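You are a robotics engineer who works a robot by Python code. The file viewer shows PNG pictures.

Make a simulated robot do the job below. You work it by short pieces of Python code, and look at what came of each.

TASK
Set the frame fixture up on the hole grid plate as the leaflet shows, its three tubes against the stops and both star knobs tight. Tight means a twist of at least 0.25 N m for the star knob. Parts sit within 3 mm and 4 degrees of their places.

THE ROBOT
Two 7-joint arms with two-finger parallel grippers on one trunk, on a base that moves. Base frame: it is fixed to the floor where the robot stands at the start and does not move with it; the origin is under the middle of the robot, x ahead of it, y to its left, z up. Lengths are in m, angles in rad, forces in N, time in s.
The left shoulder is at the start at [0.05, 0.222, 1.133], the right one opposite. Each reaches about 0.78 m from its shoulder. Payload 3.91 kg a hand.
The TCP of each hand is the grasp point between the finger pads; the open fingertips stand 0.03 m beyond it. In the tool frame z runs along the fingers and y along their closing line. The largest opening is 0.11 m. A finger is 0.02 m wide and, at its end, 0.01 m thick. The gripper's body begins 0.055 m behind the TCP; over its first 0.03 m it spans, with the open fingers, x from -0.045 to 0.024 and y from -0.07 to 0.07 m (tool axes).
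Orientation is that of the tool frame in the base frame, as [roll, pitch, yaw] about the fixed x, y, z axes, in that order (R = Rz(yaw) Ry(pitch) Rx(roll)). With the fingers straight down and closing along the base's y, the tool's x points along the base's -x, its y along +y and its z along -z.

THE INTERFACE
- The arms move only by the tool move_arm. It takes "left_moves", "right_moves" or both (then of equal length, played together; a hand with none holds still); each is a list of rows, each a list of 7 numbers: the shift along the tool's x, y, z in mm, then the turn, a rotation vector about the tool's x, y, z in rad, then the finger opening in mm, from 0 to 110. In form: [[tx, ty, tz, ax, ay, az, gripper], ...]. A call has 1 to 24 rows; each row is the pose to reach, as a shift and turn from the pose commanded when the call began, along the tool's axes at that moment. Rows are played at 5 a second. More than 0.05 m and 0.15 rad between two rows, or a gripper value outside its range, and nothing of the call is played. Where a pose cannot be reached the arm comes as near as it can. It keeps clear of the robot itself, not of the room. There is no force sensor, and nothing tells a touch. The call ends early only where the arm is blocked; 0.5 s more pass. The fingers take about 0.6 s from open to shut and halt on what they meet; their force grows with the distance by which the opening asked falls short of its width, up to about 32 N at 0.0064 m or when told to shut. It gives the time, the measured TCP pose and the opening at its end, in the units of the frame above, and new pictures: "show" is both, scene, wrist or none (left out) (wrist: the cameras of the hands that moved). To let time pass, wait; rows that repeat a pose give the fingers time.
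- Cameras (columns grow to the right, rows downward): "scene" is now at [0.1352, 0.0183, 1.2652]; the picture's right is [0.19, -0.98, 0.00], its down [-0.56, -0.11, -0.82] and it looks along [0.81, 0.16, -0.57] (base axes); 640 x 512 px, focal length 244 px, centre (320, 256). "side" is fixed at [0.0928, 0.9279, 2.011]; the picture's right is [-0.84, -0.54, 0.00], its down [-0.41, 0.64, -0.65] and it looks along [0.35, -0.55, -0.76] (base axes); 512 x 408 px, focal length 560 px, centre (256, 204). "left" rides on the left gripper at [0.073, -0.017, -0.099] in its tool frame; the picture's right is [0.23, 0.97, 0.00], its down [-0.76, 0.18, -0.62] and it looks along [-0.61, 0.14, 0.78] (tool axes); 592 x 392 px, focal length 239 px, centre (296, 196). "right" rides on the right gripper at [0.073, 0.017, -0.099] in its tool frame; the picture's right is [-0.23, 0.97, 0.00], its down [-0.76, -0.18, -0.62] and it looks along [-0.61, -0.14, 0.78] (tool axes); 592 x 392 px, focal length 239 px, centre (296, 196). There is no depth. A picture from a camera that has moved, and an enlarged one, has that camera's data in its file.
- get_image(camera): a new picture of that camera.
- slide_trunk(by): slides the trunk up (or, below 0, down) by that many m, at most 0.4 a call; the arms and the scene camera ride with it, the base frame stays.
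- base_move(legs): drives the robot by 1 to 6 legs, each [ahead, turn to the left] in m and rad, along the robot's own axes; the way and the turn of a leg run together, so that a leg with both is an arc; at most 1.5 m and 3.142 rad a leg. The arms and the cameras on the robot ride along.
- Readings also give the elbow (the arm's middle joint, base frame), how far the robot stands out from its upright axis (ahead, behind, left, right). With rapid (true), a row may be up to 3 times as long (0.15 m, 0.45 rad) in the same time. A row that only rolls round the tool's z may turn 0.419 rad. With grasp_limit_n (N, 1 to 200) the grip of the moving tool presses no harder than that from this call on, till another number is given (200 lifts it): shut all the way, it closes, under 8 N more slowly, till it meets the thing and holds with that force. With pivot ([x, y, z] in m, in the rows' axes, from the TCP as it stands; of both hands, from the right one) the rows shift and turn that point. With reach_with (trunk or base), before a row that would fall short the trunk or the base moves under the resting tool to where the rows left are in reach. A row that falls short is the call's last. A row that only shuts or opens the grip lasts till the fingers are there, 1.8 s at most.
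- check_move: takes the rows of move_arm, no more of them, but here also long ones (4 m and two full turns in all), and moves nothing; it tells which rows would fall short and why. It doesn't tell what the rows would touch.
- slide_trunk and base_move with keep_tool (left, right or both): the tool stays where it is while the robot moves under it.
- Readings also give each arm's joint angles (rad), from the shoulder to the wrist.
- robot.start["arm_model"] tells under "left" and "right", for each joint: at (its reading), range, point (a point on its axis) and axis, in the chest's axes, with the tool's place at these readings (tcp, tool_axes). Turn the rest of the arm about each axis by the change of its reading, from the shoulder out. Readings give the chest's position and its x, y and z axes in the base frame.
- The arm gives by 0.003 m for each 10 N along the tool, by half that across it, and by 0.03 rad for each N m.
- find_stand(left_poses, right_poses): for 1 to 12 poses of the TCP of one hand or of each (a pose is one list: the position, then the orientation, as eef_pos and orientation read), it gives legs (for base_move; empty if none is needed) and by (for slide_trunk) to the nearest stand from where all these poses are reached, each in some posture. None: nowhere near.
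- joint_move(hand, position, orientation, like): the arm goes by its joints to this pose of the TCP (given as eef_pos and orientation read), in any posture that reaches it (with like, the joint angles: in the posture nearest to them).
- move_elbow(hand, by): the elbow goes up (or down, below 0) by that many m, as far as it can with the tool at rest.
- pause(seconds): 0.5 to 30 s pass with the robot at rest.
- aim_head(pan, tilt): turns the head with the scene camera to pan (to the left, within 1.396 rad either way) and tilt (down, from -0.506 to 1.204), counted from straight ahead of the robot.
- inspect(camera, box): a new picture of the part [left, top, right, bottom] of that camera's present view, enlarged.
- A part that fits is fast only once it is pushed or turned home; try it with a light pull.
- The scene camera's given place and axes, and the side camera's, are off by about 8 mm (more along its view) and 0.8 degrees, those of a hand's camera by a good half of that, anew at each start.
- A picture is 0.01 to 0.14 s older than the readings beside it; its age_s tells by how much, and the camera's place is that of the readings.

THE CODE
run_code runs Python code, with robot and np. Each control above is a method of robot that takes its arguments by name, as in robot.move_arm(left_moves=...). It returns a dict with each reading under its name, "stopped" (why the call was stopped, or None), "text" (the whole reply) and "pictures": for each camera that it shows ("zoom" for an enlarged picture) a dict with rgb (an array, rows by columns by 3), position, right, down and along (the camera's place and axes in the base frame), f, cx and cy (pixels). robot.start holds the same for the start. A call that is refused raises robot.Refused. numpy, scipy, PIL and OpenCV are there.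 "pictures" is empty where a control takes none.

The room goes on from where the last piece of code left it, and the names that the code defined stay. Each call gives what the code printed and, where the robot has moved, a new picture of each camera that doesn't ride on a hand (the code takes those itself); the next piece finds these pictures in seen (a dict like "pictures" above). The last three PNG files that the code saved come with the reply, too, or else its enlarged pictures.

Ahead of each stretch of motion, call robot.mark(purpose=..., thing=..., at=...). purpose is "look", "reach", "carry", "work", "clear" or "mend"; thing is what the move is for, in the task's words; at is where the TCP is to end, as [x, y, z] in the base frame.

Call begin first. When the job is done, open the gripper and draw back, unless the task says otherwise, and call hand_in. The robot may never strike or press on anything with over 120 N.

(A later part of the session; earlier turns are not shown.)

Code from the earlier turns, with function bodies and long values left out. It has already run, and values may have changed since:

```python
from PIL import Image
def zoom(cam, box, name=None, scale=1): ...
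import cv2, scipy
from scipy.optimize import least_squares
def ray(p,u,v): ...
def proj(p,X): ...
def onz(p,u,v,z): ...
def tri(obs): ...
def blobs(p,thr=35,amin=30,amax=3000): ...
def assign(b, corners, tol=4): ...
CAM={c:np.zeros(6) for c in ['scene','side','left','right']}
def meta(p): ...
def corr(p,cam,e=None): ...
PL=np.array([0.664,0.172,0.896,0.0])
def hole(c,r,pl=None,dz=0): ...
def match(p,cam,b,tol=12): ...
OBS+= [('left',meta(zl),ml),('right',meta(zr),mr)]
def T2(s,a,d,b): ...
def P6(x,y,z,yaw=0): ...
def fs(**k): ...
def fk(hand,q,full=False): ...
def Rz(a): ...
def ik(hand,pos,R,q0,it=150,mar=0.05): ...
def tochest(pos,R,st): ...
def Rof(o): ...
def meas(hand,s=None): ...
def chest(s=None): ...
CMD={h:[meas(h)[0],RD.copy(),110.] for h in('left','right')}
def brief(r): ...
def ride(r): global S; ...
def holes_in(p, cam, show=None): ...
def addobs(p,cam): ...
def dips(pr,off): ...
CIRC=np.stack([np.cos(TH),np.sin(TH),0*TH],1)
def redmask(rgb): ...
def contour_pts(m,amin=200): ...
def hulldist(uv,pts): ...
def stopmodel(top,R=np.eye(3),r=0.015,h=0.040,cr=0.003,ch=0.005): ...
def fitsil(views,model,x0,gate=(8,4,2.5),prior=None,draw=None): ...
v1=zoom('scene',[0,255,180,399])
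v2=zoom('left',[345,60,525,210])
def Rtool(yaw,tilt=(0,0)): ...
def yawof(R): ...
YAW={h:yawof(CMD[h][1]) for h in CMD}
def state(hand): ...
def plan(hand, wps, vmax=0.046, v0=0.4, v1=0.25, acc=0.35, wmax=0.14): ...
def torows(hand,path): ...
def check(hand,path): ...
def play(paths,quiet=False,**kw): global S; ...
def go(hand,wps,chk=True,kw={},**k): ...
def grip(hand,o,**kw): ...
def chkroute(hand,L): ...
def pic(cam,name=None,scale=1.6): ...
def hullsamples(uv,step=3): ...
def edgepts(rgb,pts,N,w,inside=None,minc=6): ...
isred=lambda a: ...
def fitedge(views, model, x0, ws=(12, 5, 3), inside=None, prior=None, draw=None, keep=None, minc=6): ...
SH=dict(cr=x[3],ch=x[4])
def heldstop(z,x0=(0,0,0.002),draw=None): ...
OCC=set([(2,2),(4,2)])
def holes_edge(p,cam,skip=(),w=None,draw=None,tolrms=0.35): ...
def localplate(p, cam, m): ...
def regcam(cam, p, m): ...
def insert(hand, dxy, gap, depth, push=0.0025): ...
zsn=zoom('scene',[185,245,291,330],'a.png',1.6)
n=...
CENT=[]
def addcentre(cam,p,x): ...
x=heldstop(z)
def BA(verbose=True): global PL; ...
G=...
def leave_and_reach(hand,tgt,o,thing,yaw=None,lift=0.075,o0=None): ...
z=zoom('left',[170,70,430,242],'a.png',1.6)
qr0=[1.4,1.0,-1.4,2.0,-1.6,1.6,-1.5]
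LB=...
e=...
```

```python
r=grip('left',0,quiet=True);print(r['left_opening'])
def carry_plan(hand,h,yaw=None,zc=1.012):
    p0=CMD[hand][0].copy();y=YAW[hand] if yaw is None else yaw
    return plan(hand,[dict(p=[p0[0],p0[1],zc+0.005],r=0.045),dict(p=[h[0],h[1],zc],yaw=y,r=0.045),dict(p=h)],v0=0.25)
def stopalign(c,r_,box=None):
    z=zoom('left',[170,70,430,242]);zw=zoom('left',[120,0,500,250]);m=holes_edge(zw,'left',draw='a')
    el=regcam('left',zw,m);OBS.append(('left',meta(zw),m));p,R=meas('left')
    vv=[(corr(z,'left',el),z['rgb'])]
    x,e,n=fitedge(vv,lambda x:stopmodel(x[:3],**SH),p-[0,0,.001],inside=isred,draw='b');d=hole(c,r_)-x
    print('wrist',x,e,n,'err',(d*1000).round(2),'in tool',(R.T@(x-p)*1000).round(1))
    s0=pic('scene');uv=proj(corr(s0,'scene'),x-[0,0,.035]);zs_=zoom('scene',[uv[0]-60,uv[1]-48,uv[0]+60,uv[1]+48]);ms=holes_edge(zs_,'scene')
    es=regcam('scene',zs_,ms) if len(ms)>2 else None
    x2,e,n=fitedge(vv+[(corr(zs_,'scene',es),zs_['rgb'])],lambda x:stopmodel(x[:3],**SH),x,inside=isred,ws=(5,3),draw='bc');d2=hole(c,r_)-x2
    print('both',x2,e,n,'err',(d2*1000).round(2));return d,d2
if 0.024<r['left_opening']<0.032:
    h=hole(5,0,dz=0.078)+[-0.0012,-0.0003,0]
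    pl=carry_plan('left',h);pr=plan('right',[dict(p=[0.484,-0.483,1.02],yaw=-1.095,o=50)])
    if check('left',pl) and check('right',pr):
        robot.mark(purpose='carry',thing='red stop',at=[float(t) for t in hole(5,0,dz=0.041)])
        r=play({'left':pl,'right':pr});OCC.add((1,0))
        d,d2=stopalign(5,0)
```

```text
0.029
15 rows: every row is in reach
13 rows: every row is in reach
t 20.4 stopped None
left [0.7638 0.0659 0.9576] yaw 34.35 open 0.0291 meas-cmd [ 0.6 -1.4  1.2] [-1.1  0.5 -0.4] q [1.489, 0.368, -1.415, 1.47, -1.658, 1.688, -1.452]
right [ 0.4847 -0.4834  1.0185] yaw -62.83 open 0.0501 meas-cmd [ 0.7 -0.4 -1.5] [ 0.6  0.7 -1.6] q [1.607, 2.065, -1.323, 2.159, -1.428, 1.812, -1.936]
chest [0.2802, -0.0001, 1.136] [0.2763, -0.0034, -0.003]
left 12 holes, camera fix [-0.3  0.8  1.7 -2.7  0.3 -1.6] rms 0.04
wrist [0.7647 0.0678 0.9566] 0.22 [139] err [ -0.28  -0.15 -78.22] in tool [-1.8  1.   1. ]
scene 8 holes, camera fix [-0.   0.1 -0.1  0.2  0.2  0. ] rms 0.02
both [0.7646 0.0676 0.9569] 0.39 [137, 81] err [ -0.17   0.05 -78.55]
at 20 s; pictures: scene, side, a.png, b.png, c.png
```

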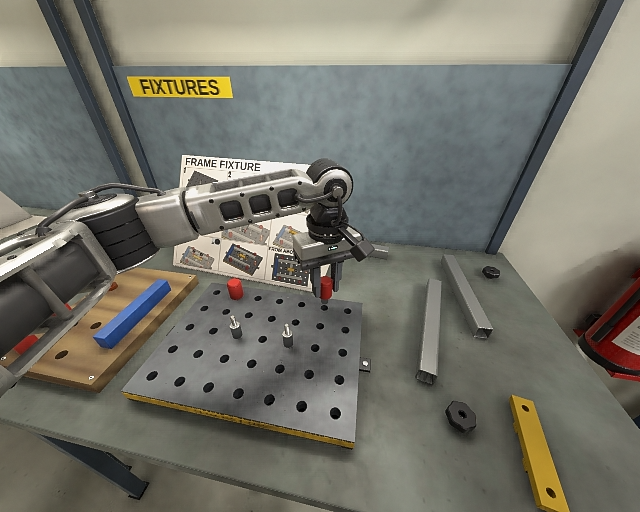

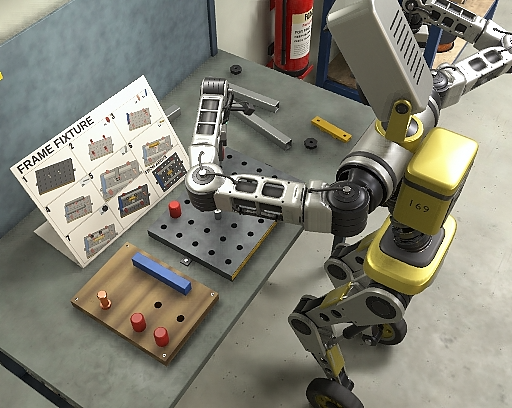

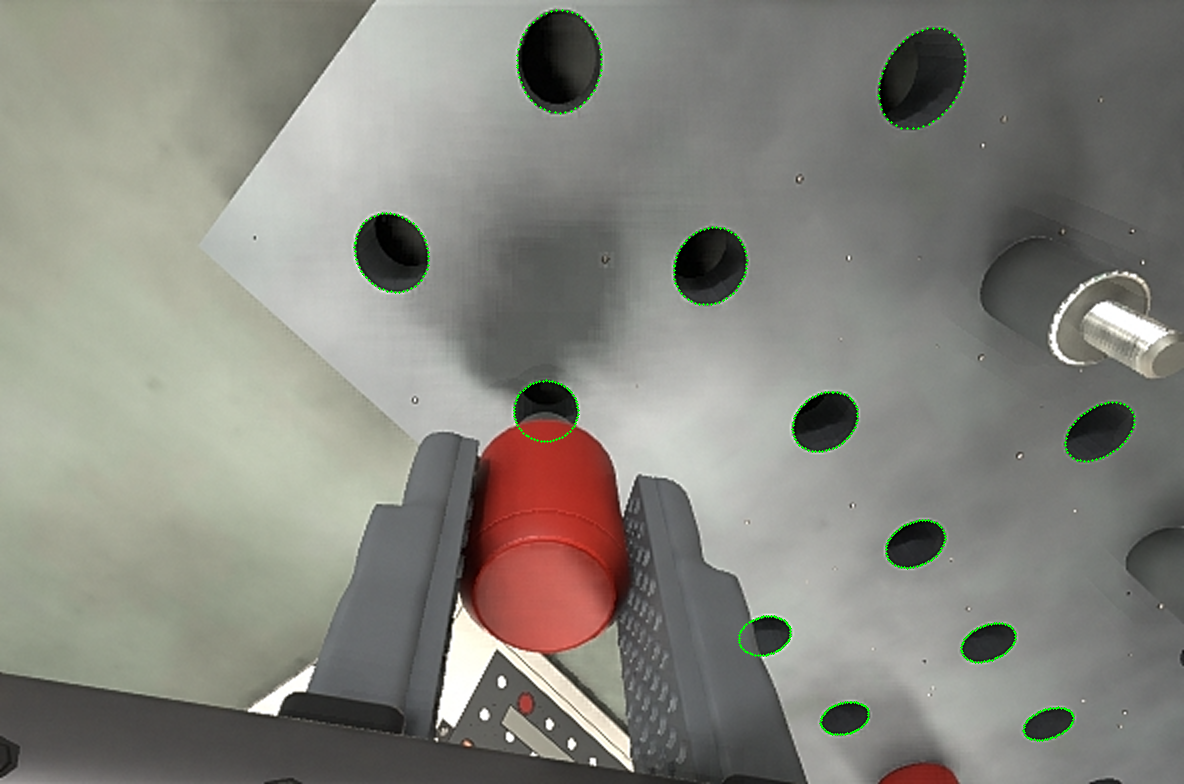

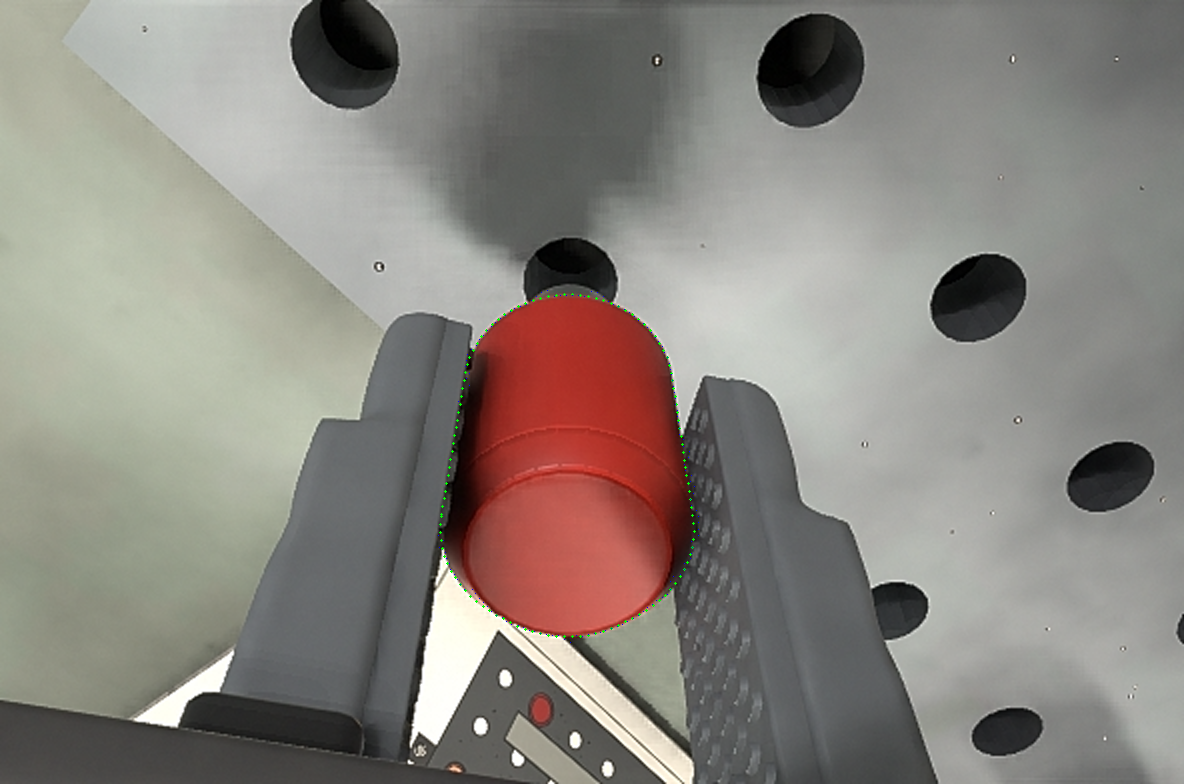

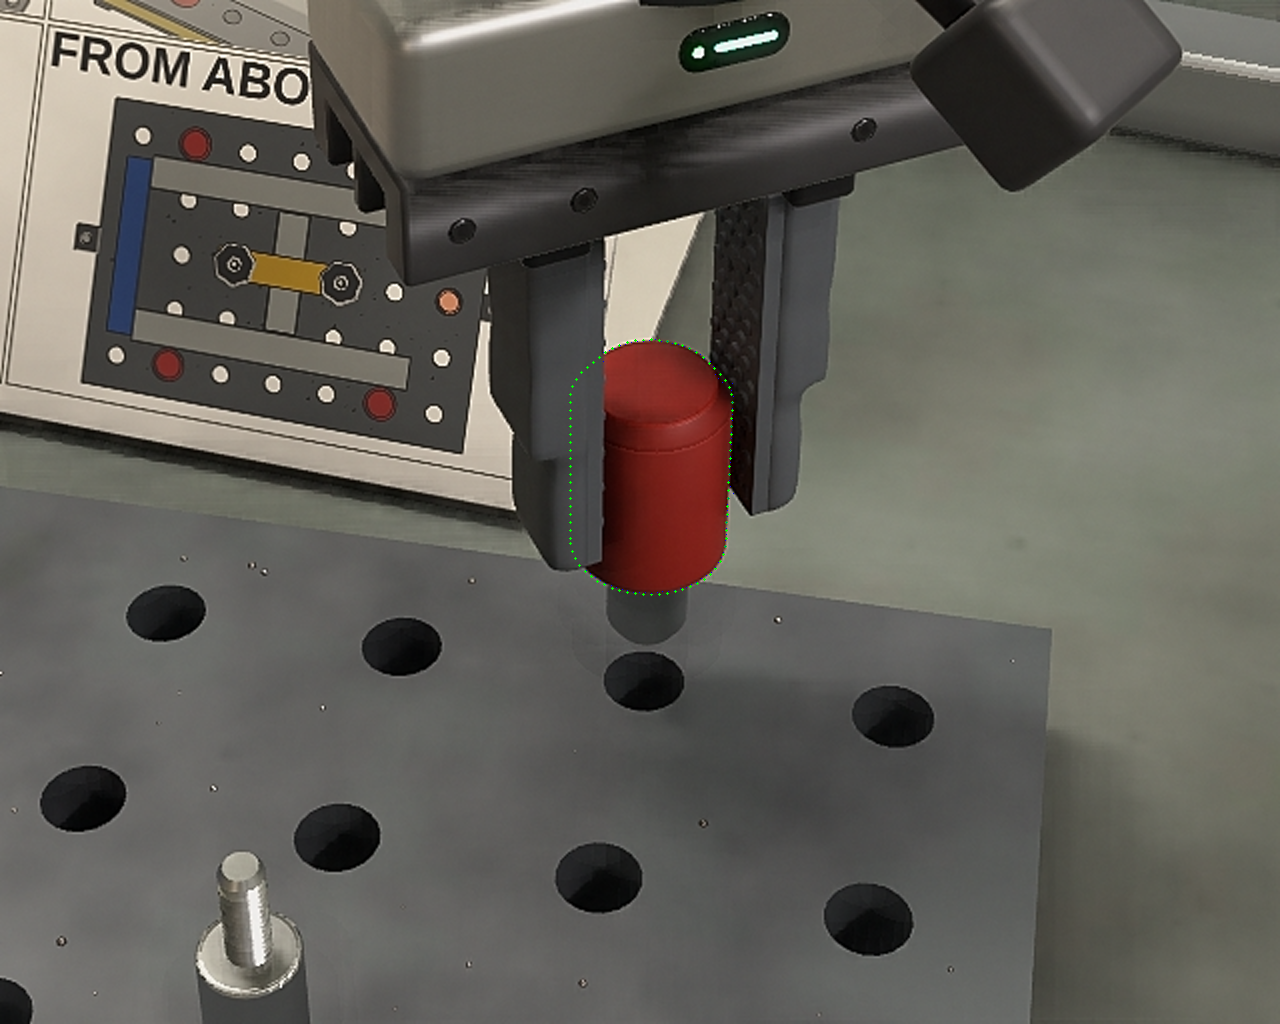

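```python
def seatcheck(c,r_):
    z=zoom('left',[170,70,430,242]);p,R=meas('left')
    x,e,n=fitedge([(corr(z,'left'),z['rgb'])],lambda x:stopmodel(x[:3],**SH),p,inside=isred);d=(x-hole(c,r_))*1000;print('seated stop top from hole mm',d.round(1));return abs(d[2]-40)<2
ok=insert('left',(-0.0002,0.0),0.018,0.0204)
if ok and seatcheck(5,0):
    OCC.add((5,0))
    r=leave_and_reach('left',G['redBL']+[0.0005,-0.0006,0],46,('red stop','red stop'))
    z=zoom('left',[170,70,430,242],'a.png',1.2);heldstop(z);
```

```text
entered, lag mm [1.2 1.1 0. ]
t 22.5 stopped None
left [0.7642 0.0664 0.9196] yaw 34.35 open 0.0291 meas-cmd [ 1.2 -0.9  4.1] [-2.7 -0.6 -0.4] q [1.426, 0.374, -1.454, 1.466, -1.71, 1.618, -1.461]
right [ 0.4844 -0.4836  1.0185] yaw -62.83 open 0.0501 meas-cmd [ 0.4 -0.6 -1.5] [ 1.6 -1.3 -1.6] q [1.607, 2.065, -1.323, 2.159, -1.428, 1.812, -1.936]
chest [0.2797, -0.0003, 1.1362] [0.2763, -0.0034, -0.003]
seated, lag mm [0.6 0.5 2.9]
seated stop top from hole mm [ 0.2  0.7 40.1]
16 rows: every row is in reach
t 26.7 stopped None
left [0.6323 0.5655 0.9163] yaw 34.35 open 0.0463 meas-cmd [ 0.6  0.  -0.7] [-2.7 -0.6 -0.4] q [1.269, 1.576, -1.368, 1.485, -1.559, 1.473, -2.634]
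right [ 0.4846 -0.4834  1.0185] yaw -62.83 open 0.0501 meas-cmd [ 0.6 -0.4 -1.5] [ 0.6  0.7 -1.6] q [1.607, 2.066, -1.326, 2.159, -1.429, 1.81, -1.936]
chest [0.279, -0.0012, 1.136] [0.2763, -0.0034, -0.003]
stop top [0.6333 0.5668 0.9173] 0.14 [160] in tool [-1.6  0.5 -1. ]
at 27 s; pictures: scene, side, a.png
```

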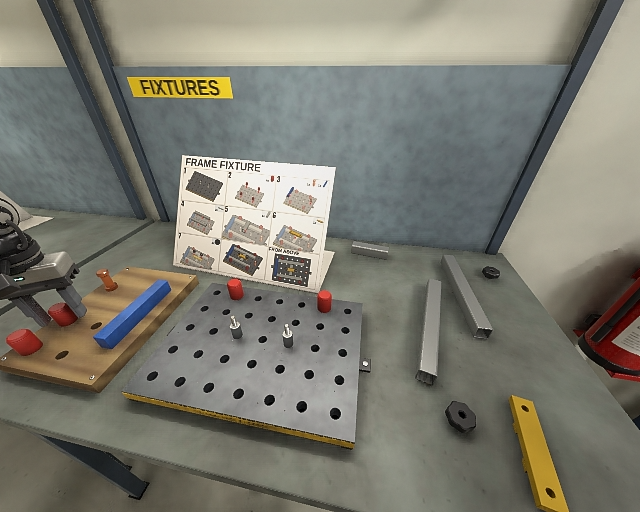

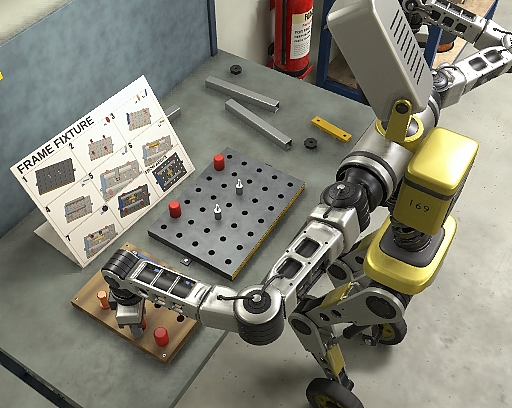

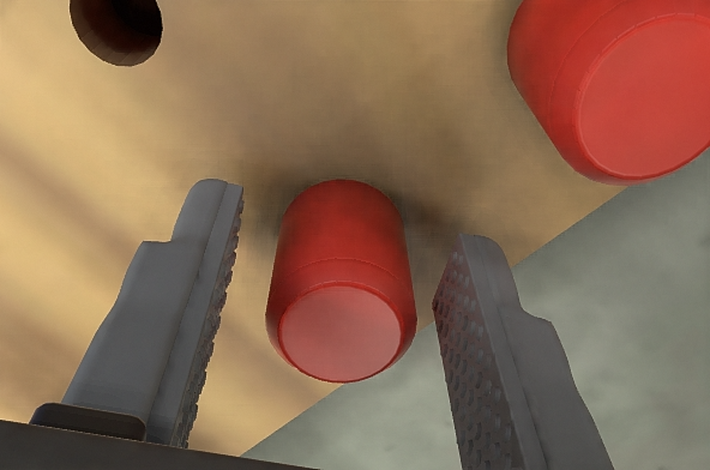

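```python
r=grip('left',0,quiet=True);print(r['left_opening'])
if 0.024<r['left_opening']<0.032:
    pl=carry_plan('left',hole(5,4,dz=0.077)+[-0.0018,-0.0008,0])
    if check('left',pl):
        robot.mark(purpose='carry',thing='red stop',at=[float(t) for t in hole(5,4,dz=0.04)])
        r=play({'left':pl})
        d,d2=stopalign(5,4)
```

```text
0.0289
17 rows: every row is in reach
t 31.5 stopped None
left [0.5633 0.0658 0.9554] yaw 34.35 open 0.0289 meas-cmd [ 0.7 -0.1  0. ] [-3.8  1.  -0.4] q [1.466, 0.517, -1.468, 2.283, -1.606, 1.665, -0.782]
right [ 0.4847 -0.4834  1.0185] yaw -62.83 open 0.0501 meas-cmd [ 0.7 -0.4 -1.5] [ 0.6  0.7 -1.6] q [1.651, 2.068, -1.377, 2.166, -1.452, 1.81, -1.936]
chest [0.2793, 0.0004, 1.1438] [0.2763, -0.0034, -0.003]
left 7 holes, camera fix [ 0.4  0.7  0.6 -1.2  0.2 -0.3] rms 0.03
wrist [0.564  0.0678 0.9543] 0.23 [142] err [  0.49  -1.09 -75.94] in tool [-1.7  1.3  1.1]
scene 3 holes, camera fix [ 0.   0.  -0.1 -0.1  0.1  0.1] rms 0.02
both [0.5639 0.0677 0.9545] 0.31 [143, 86] err [  0.53  -0.93 -76.17]
at 32 s; pictures: scene, side, a.png, b.png, c.png
```

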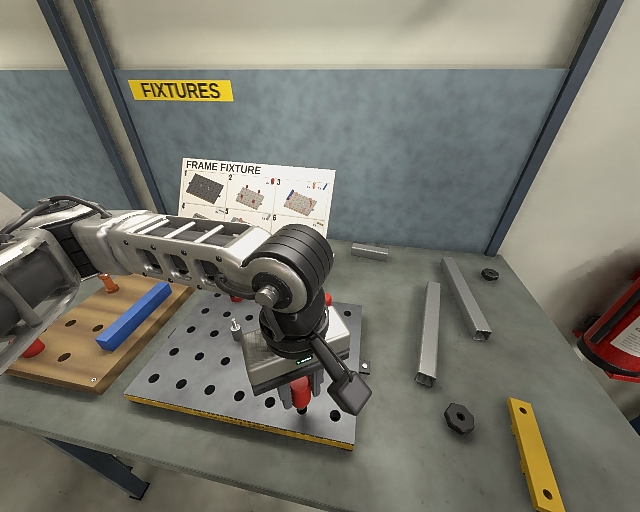

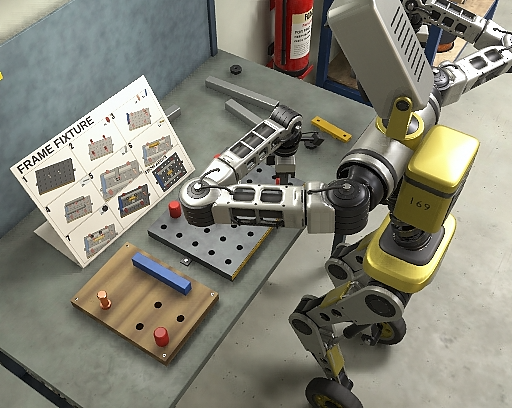

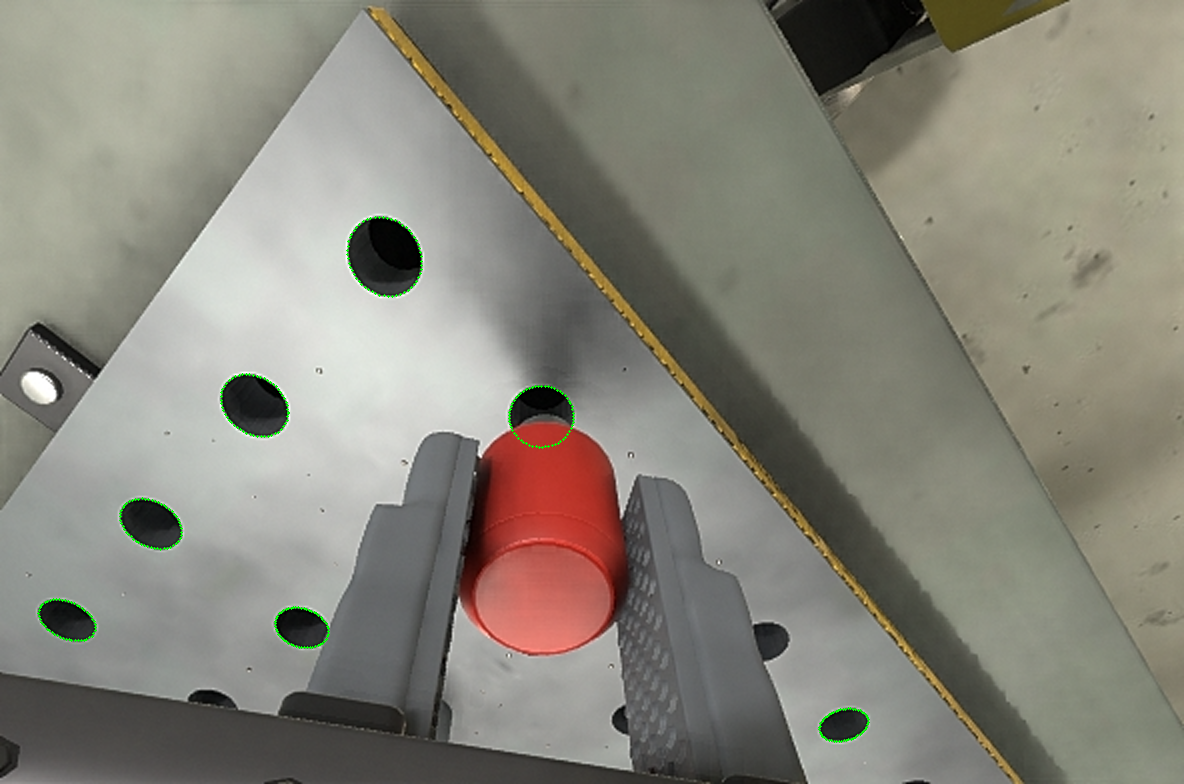

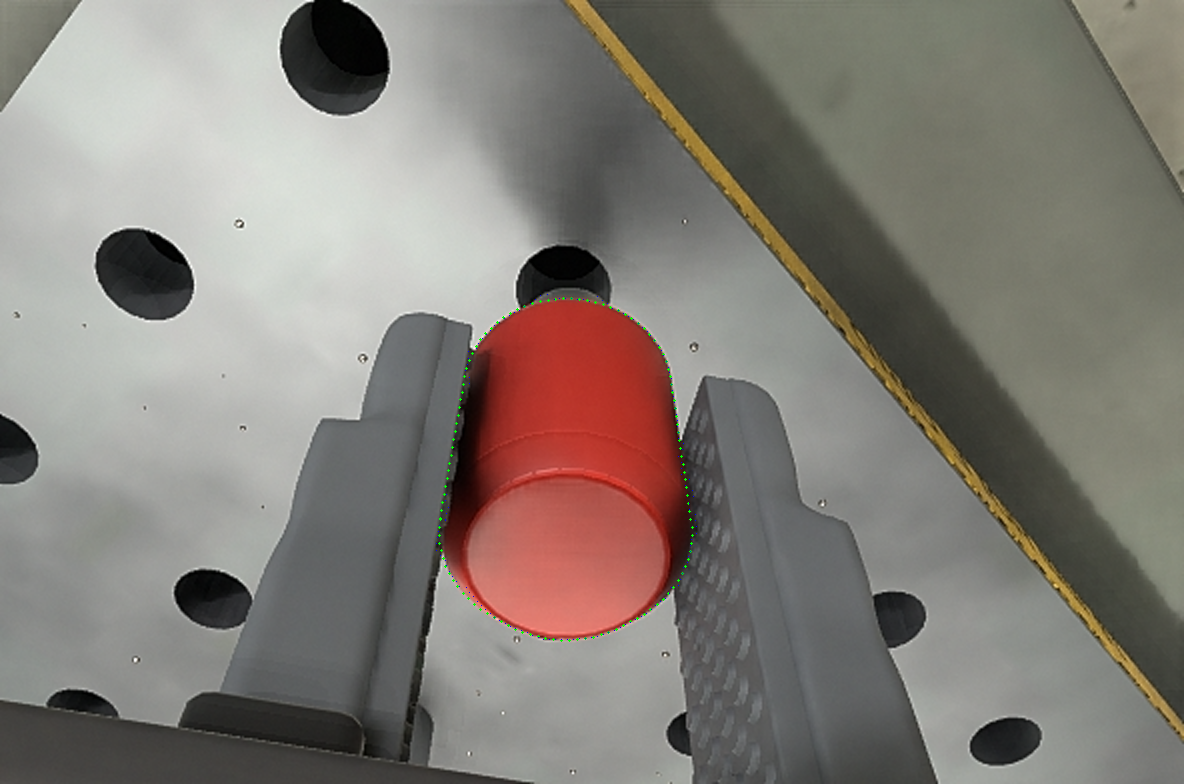

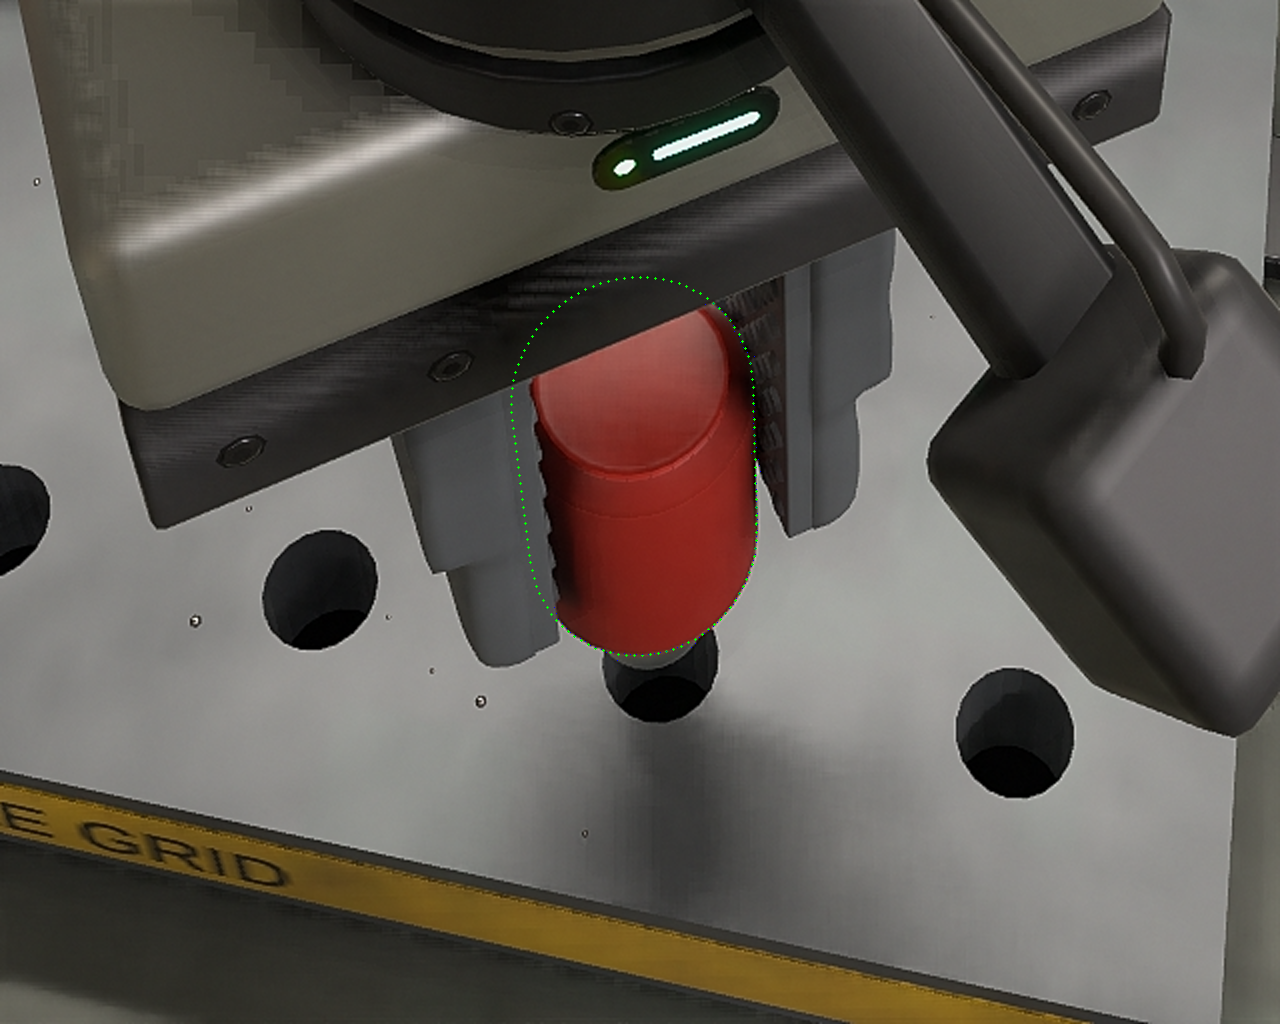

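```python
ok=insert('left',(0.0005,-0.001),0.016,0.0201)
if ok and seatcheck(5,4):
    OCC.add((5,4))
    robot.mark(purpose='clear',thing='red stop',at=[float(t) for t in CMD['left'][0]+[0,0,.075]])
    grip('left',46,quiet=True)
    tgt=np.array([0.5672,0.5657,0.917]);p0=CMD['left'][0].copy()
    robot.mark(purpose='reach',thing='red stop',at=[float(t) for t in tgt])
    r=go('left',[dict(p=p0+[0,0,.072],r=.035),dict(p=[0.6,0.28,0.992],r=.12),dict(p=tgt+[0,0,.072],r=.035),dict(p=tgt)])
    z=zoom('left',[170,70,430,242],'a.png',1.2);heldstop(z);
```

```text
entered, lag mm [ 0.4  0.5 -0.4]
t 33.4 stopped None
left [0.5631 0.0658 0.9193] yaw 34.35 open 0.0289 meas-cmd [-0.   0.9  2.5] [-1.1  0.5 -0.4] q [1.395, 0.517, -1.545, 2.267, -1.726, 1.621, -0.798]
right [ 0.4844 -0.4833  1.0187] yaw -62.83 open 0.0501 meas-cmd [ 0.4 -0.3 -1.3] [-0.2 -2.2 -1.6] q [1.651, 2.068, -1.377, 2.166, -1.452, 1.81, -1.936]
chest [0.2788, 0.0005, 1.1439] [0.2763, -0.0034, -0.003]
seated, lag mm [-0.7  1.   2.5]
seated stop top from hole mm [ 1.2  0.3 40.2]
16 rows: every row is in reach
t 37.8 stopped None
left [0.5676 0.5658 0.9174] yaw 34.35 open 0.0462 meas-cmd [0.4 0.1 0.4] [-1.1  0.5 -0.4] q [1.253, 1.791, -1.426, 1.689, -1.522, 1.4, -2.642]
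right [ 0.4847 -0.4833  1.0187] yaw -62.83 open 0.0501 meas-cmd [ 0.7 -0.3 -1.3] [ 0.6  0.7 -1.6] q [1.62, 2.065, -1.34, 2.161, -1.435, 1.812, -1.936]
chest [0.2805, 0.0007, 1.1382] [0.2763, -0.0034, -0.003]
stop top [0.5675 0.5664 0.9177] 0.12 [161] in tool [-0.3  0.5 -0.3]
at 38 s; pictures: scene, side, a.png
```

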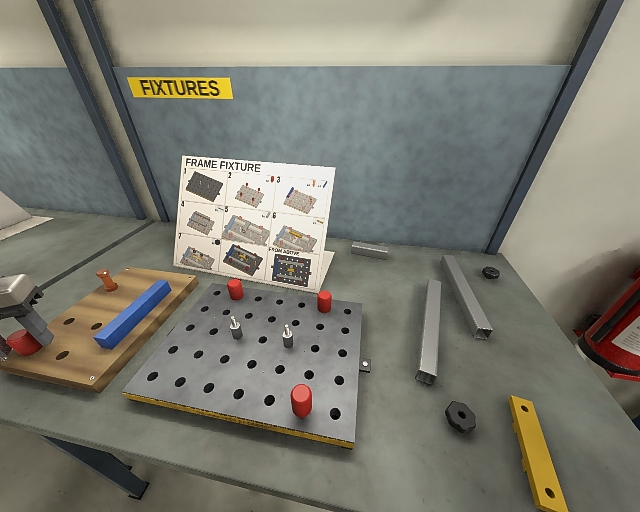

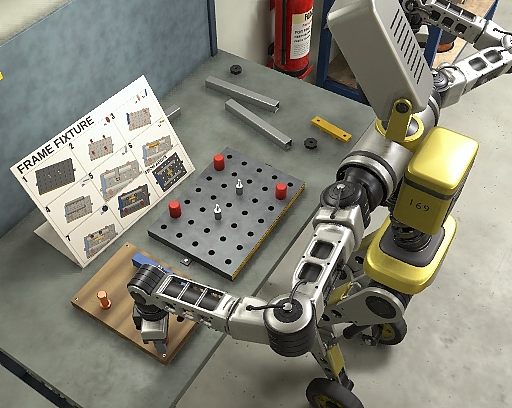

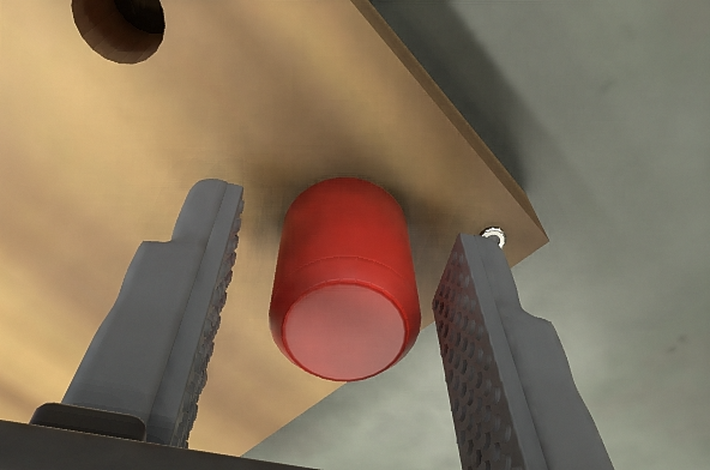

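```python
r=grip('left',0,quiet=True);print(r['left_opening'])
if 0.024<r['left_opening']<0.032:
    pl=carry_plan('left',hole(1,4,dz=0.077)+[-0.0008,-0.001,0],zc=1.0)
    if check('left',pl):
        robot.mark(purpose='carry',thing='red stop',at=[float(t) for t in hole(1,4,dz=0.04)])
        r=play({'left':pl})
        d,d2=stopalign(1,4)
```

```text
0.0291
12 rows: every row is in reach
t 41.6 stopped None
left [0.5639 0.2647 0.9561] yaw 34.41 open 0.0291 meas-cmd [ 1.2 -1.   0.7] [-0.5 -0.3  0.6] q [1.234, 1.353, -1.197, 2.445, -1.583, 1.655, -1.463]
right [ 0.4846 -0.4834  1.0185] yaw -62.83 open 0.0501 meas-cmd [ 0.6 -0.4 -1.5] [ 0.6  0.7 -1.6] q [1.618, 2.07, -1.353, 2.164, -1.443, 1.798, -1.937]
chest [0.2803, 0.0013, 1.143] [0.2763, -0.0034, -0.003]
left 6 holes, camera fix [ 0.   0.7  0.3 -1.6 -0.5 -0.3] rms 0.05
wrist [0.564  0.2665 0.9557] 0.19 [143] err [ -0.48   0.26 -77.34] in tool [-1.1  1.4  0.4]
scene 6 holes, camera fix [-0.1 -0.1 -0.2 -0.2  0.2 -0.4] rms 0.04
both [0.564  0.2664 0.9559] 0.3 [143, 116] err [ -0.44   0.32 -77.56]
at 42 s; pictures: scene, side, a.png, b.png, c.png
```

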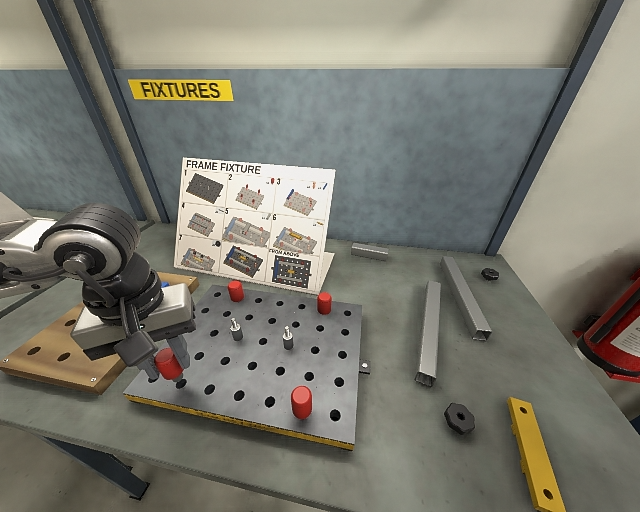

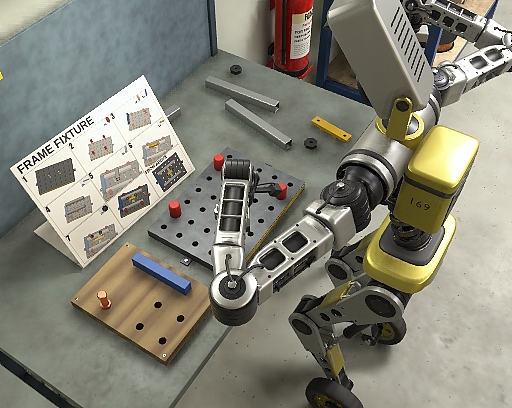

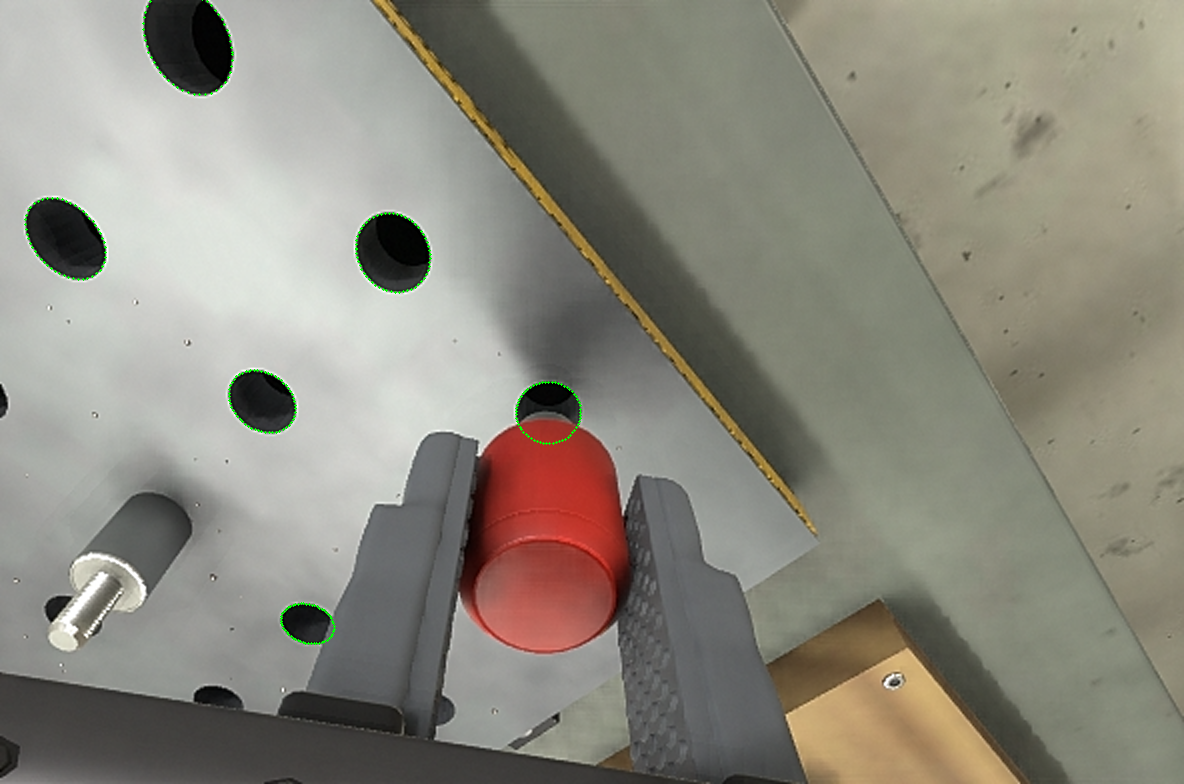

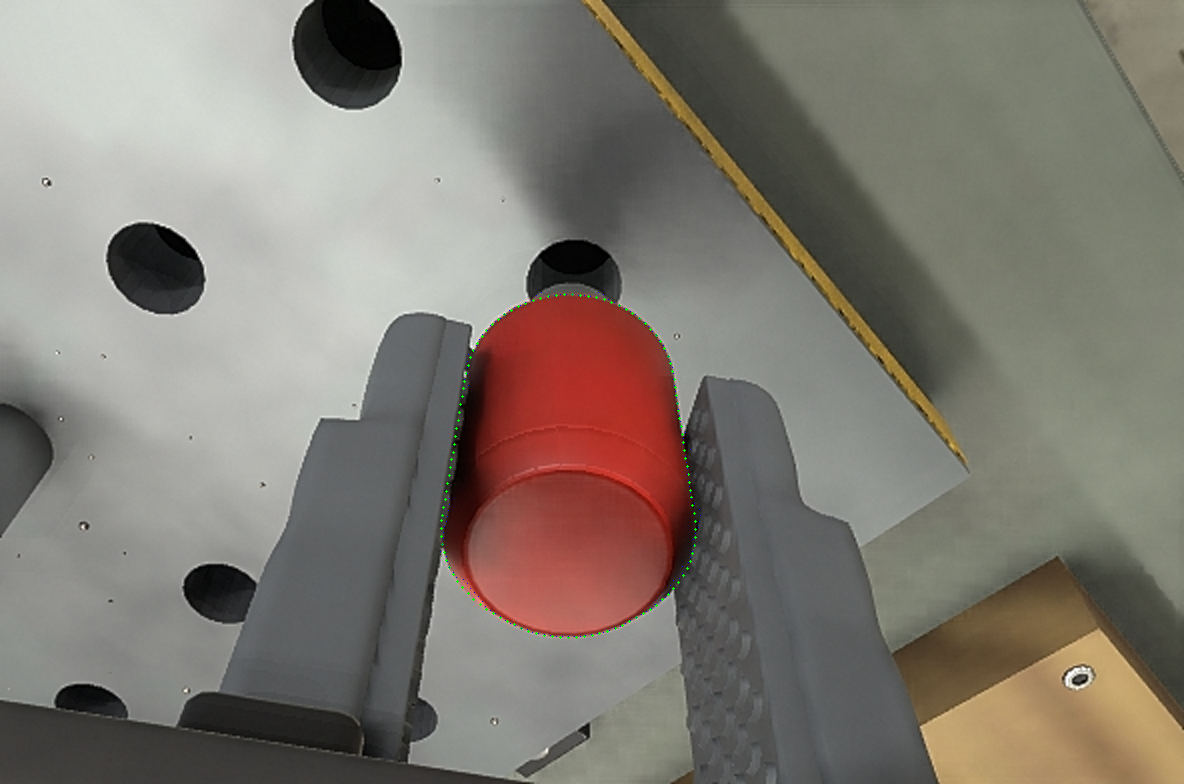

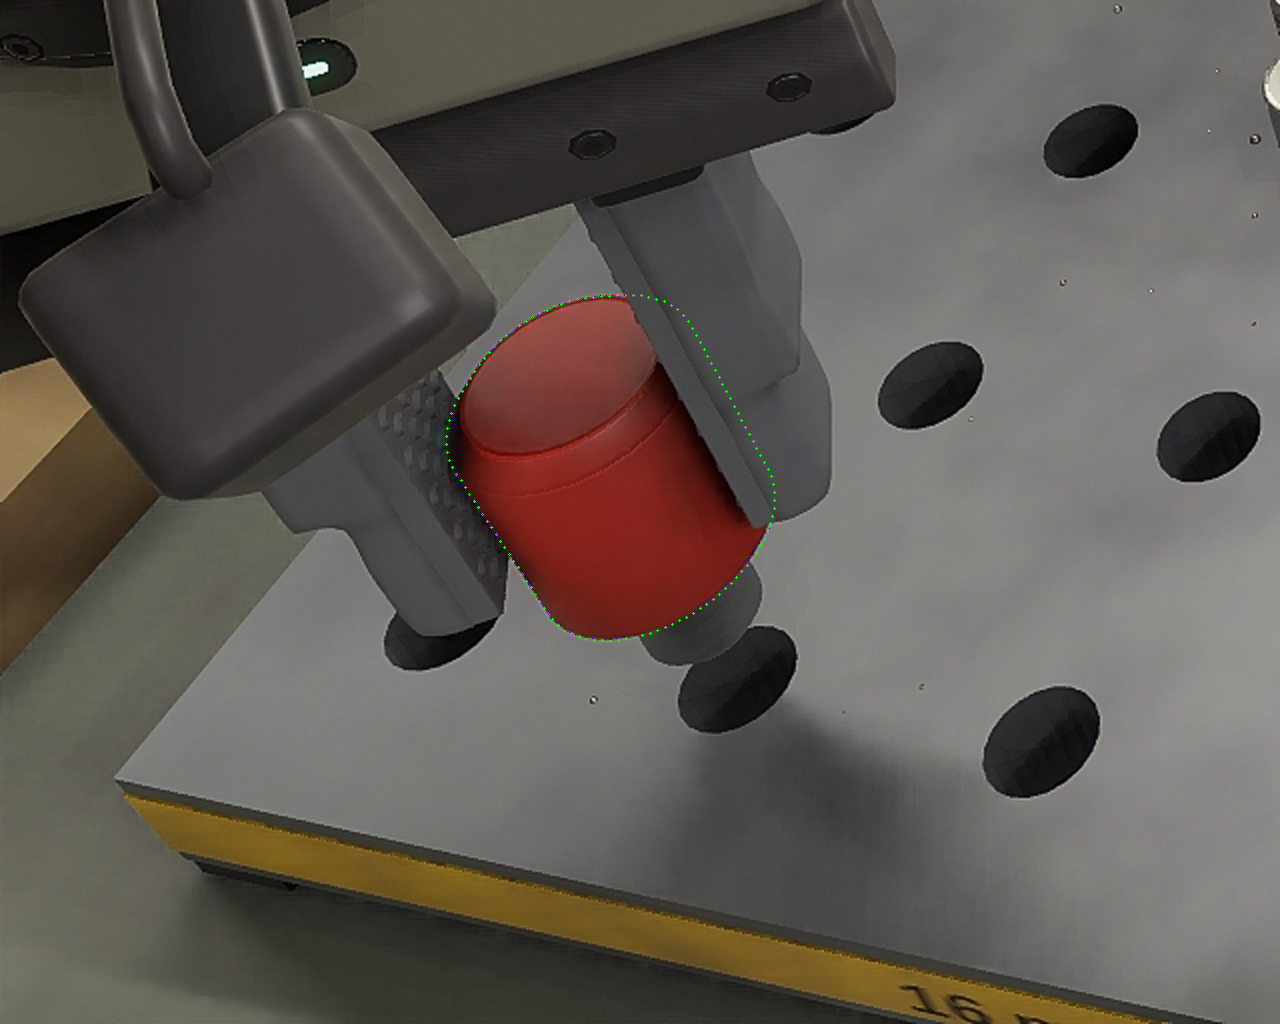

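```python
ok=insert('left',(-0.0004,0.0003),0.017,0.0204);seatcheck(1,4);OCC.add((1,4))
BA()
zc=zoom('side',[85,280,125,320]);
vs=[(corr(v,c),v['rgb']) for v,c in((v1,'scene'),(v2,'left'),(zc,'side'))]
def pinrings(top,R=np.eye(3),rh=.0105,hh=.008,rn=.008,rc=.012,hc=.007,H=.05):
    return [(CIRC*r-[0,0,h])@R.T+top for r,h in((rh-.002,0),(rh,.002),(rh,hh),(rc,H-hc),(rc,H))]
def overlay(vs,rings,names,centre,half=70,sc=5):
    for (q,rgb),nm in zip(vs,names):
        c=proj(q,centre).astype(int);x0,y0=max(c[0]-half,0),max(c[1]-half,0)
        im=cv2.resize(rgb[y0:c[1]+half,x0:c[0]+half],None,fx=sc,fy=sc,interpolation=cv2.INTER_CUBIC)
        for rg in rings:
            for u in proj(q,rg): cv2.circle(im,(int((u[0]-x0)*sc),int((u[1]-y0)*sc)),1,(0,255,0),-1)
        Image.fromarray(im).save(nm+'.png')
cu=np.array([.7327,.5673,.9272])
overlay(vs[:2],pinrings(cu),'ab',cu-[0,0,.025],half=55,sc=7);overlay(vs[2:],pinrings(cu),'c',cu-[0,0,.025],half=170,sc=2)
```

```text
entered, lag mm [-1.   0.6 -0.9]
t 43.4 stopped None
left [0.562  0.2663 0.9187] yaw 34.35 open 0.0291 meas-cmd [-0.3  0.3  3.2] [-0.1  1.2 -0.4] q [1.136, 1.354, -1.264, 2.435, -1.719, 1.564, -1.477]
right [ 0.4844 -0.4836  1.0186] yaw -62.83 open 0.0501 meas-cmd [ 0.4 -0.6 -1.4] [ 1.6 -1.3 -1.6] q [1.618, 2.07, -1.353, 2.164, -1.443, 1.796, -1.937]
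chest [0.2798, 0.001, 1.1432] [0.2763, -0.0034, -0.003]
seated, lag mm [-1.5  1.3  2.5]
seated stop top from hole mm [-0.4 -1.1 39.5]
PL [0.664  0.1667 0.8786 0.0036] sd [0.0008 0.0005 0.0025 0.0011]
scene [  4.4  10.7 -11.5  -0.6   7.5  -4. ] [0.6 2.1 1.6 0.8 1.1 0.9]
side [ 1.4  2.3 -5.2 -6.3  2.4  3.5] [1.9 2.2 2.1 1.5 1.6 1.4]
left [ 1.8  2.4 -0.5  8.8 -2.1 -1.3] [0.3 1.7 2.  1.  1.  1. ]
right [-1.1  3.   4.  -2.6 -3.9 -2.3] [0.7 1.7 2.1 1.6 1.3 1.2]
per-picture slack [0.4572 0.6768 1.1227 1.8161 0.6894 1.0243]
at 43 s; pictures: scene, side, a.png, b.png, c.png
```

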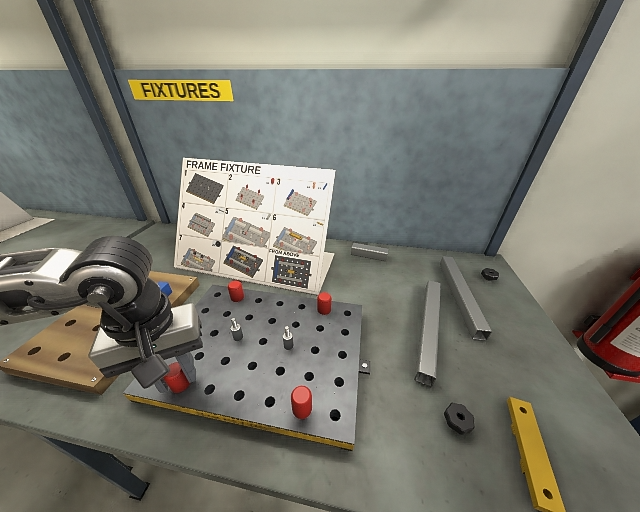

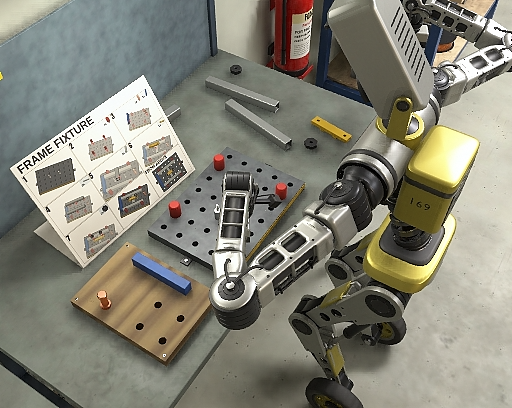

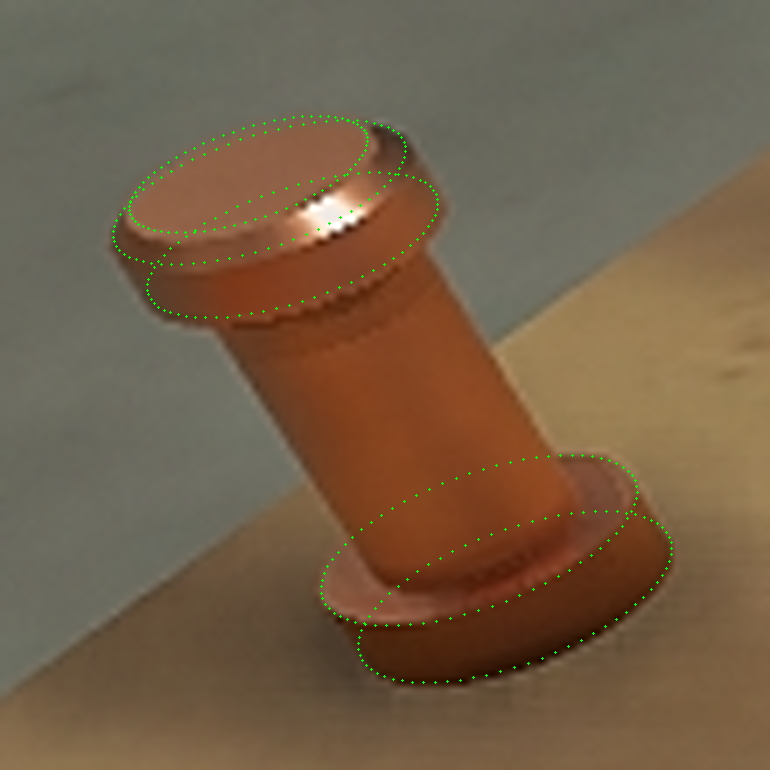

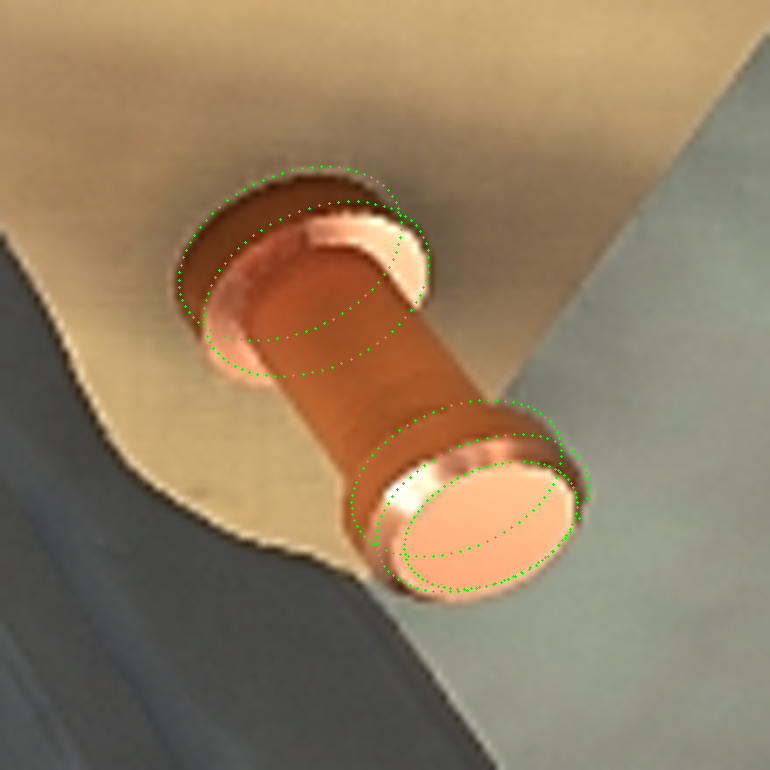

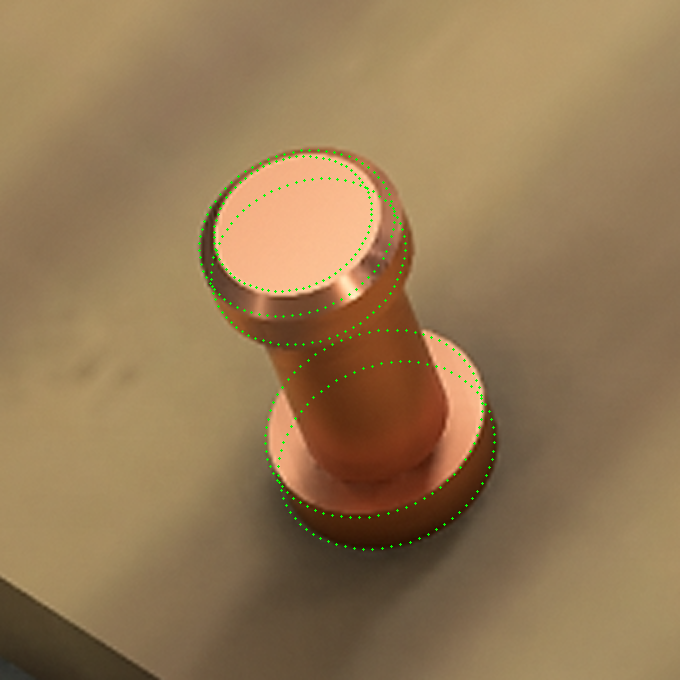

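```python
tgt=np.array([0.7325,0.5662,0.925])
r=leave_and_reach('left',tgt,42,('red stop','copper pin'),yaw=0.65,o0=46,lift=0.07)
z=zoom('left',[170,70,430,242])
def pinrings(top,R=np.eye(3),rh=.011,hh=.008,rn=.008,rc=.012,hc=.007,H=.05):
    return [(CIRC*r-[0,0,h])@R.T+top for r,h in((rh-.002,0),(rh,.002),(rh,hh),(rc,H-hc),(rc,H))]
overlay([(corr(z,'left'),z['rgb'])],pinrings(np.array([.7329,.5668,.9272])),'a',cu-[0,0,.02],half=130,sc=3)
```

```text
13 rows: every row is in reach
t 47.1 stopped None
left [0.7324 0.5654 0.9235] yaw 36.99 open 0.0421 meas-cmd [-0.1 -0.8 -1.5] [-2.5 -4.4 -4.4] q [1.255, 1.189, -1.162, 1.019, -1.726, 1.604, -2.691]
right [ 0.4846 -0.4834  1.0185] yaw -62.83 open 0.0501 meas-cmd [ 0.6 -0.4 -1.5] [ 0.6  0.7 -1.6] q [1.621, 2.066, -1.342, 2.161, -1.436, 1.81, -1.936]
chest [0.2792, -0.0008, 1.1396] [0.2763, -0.0034, -0.003]
at 47 s; pictures: scene, side, a.png
```

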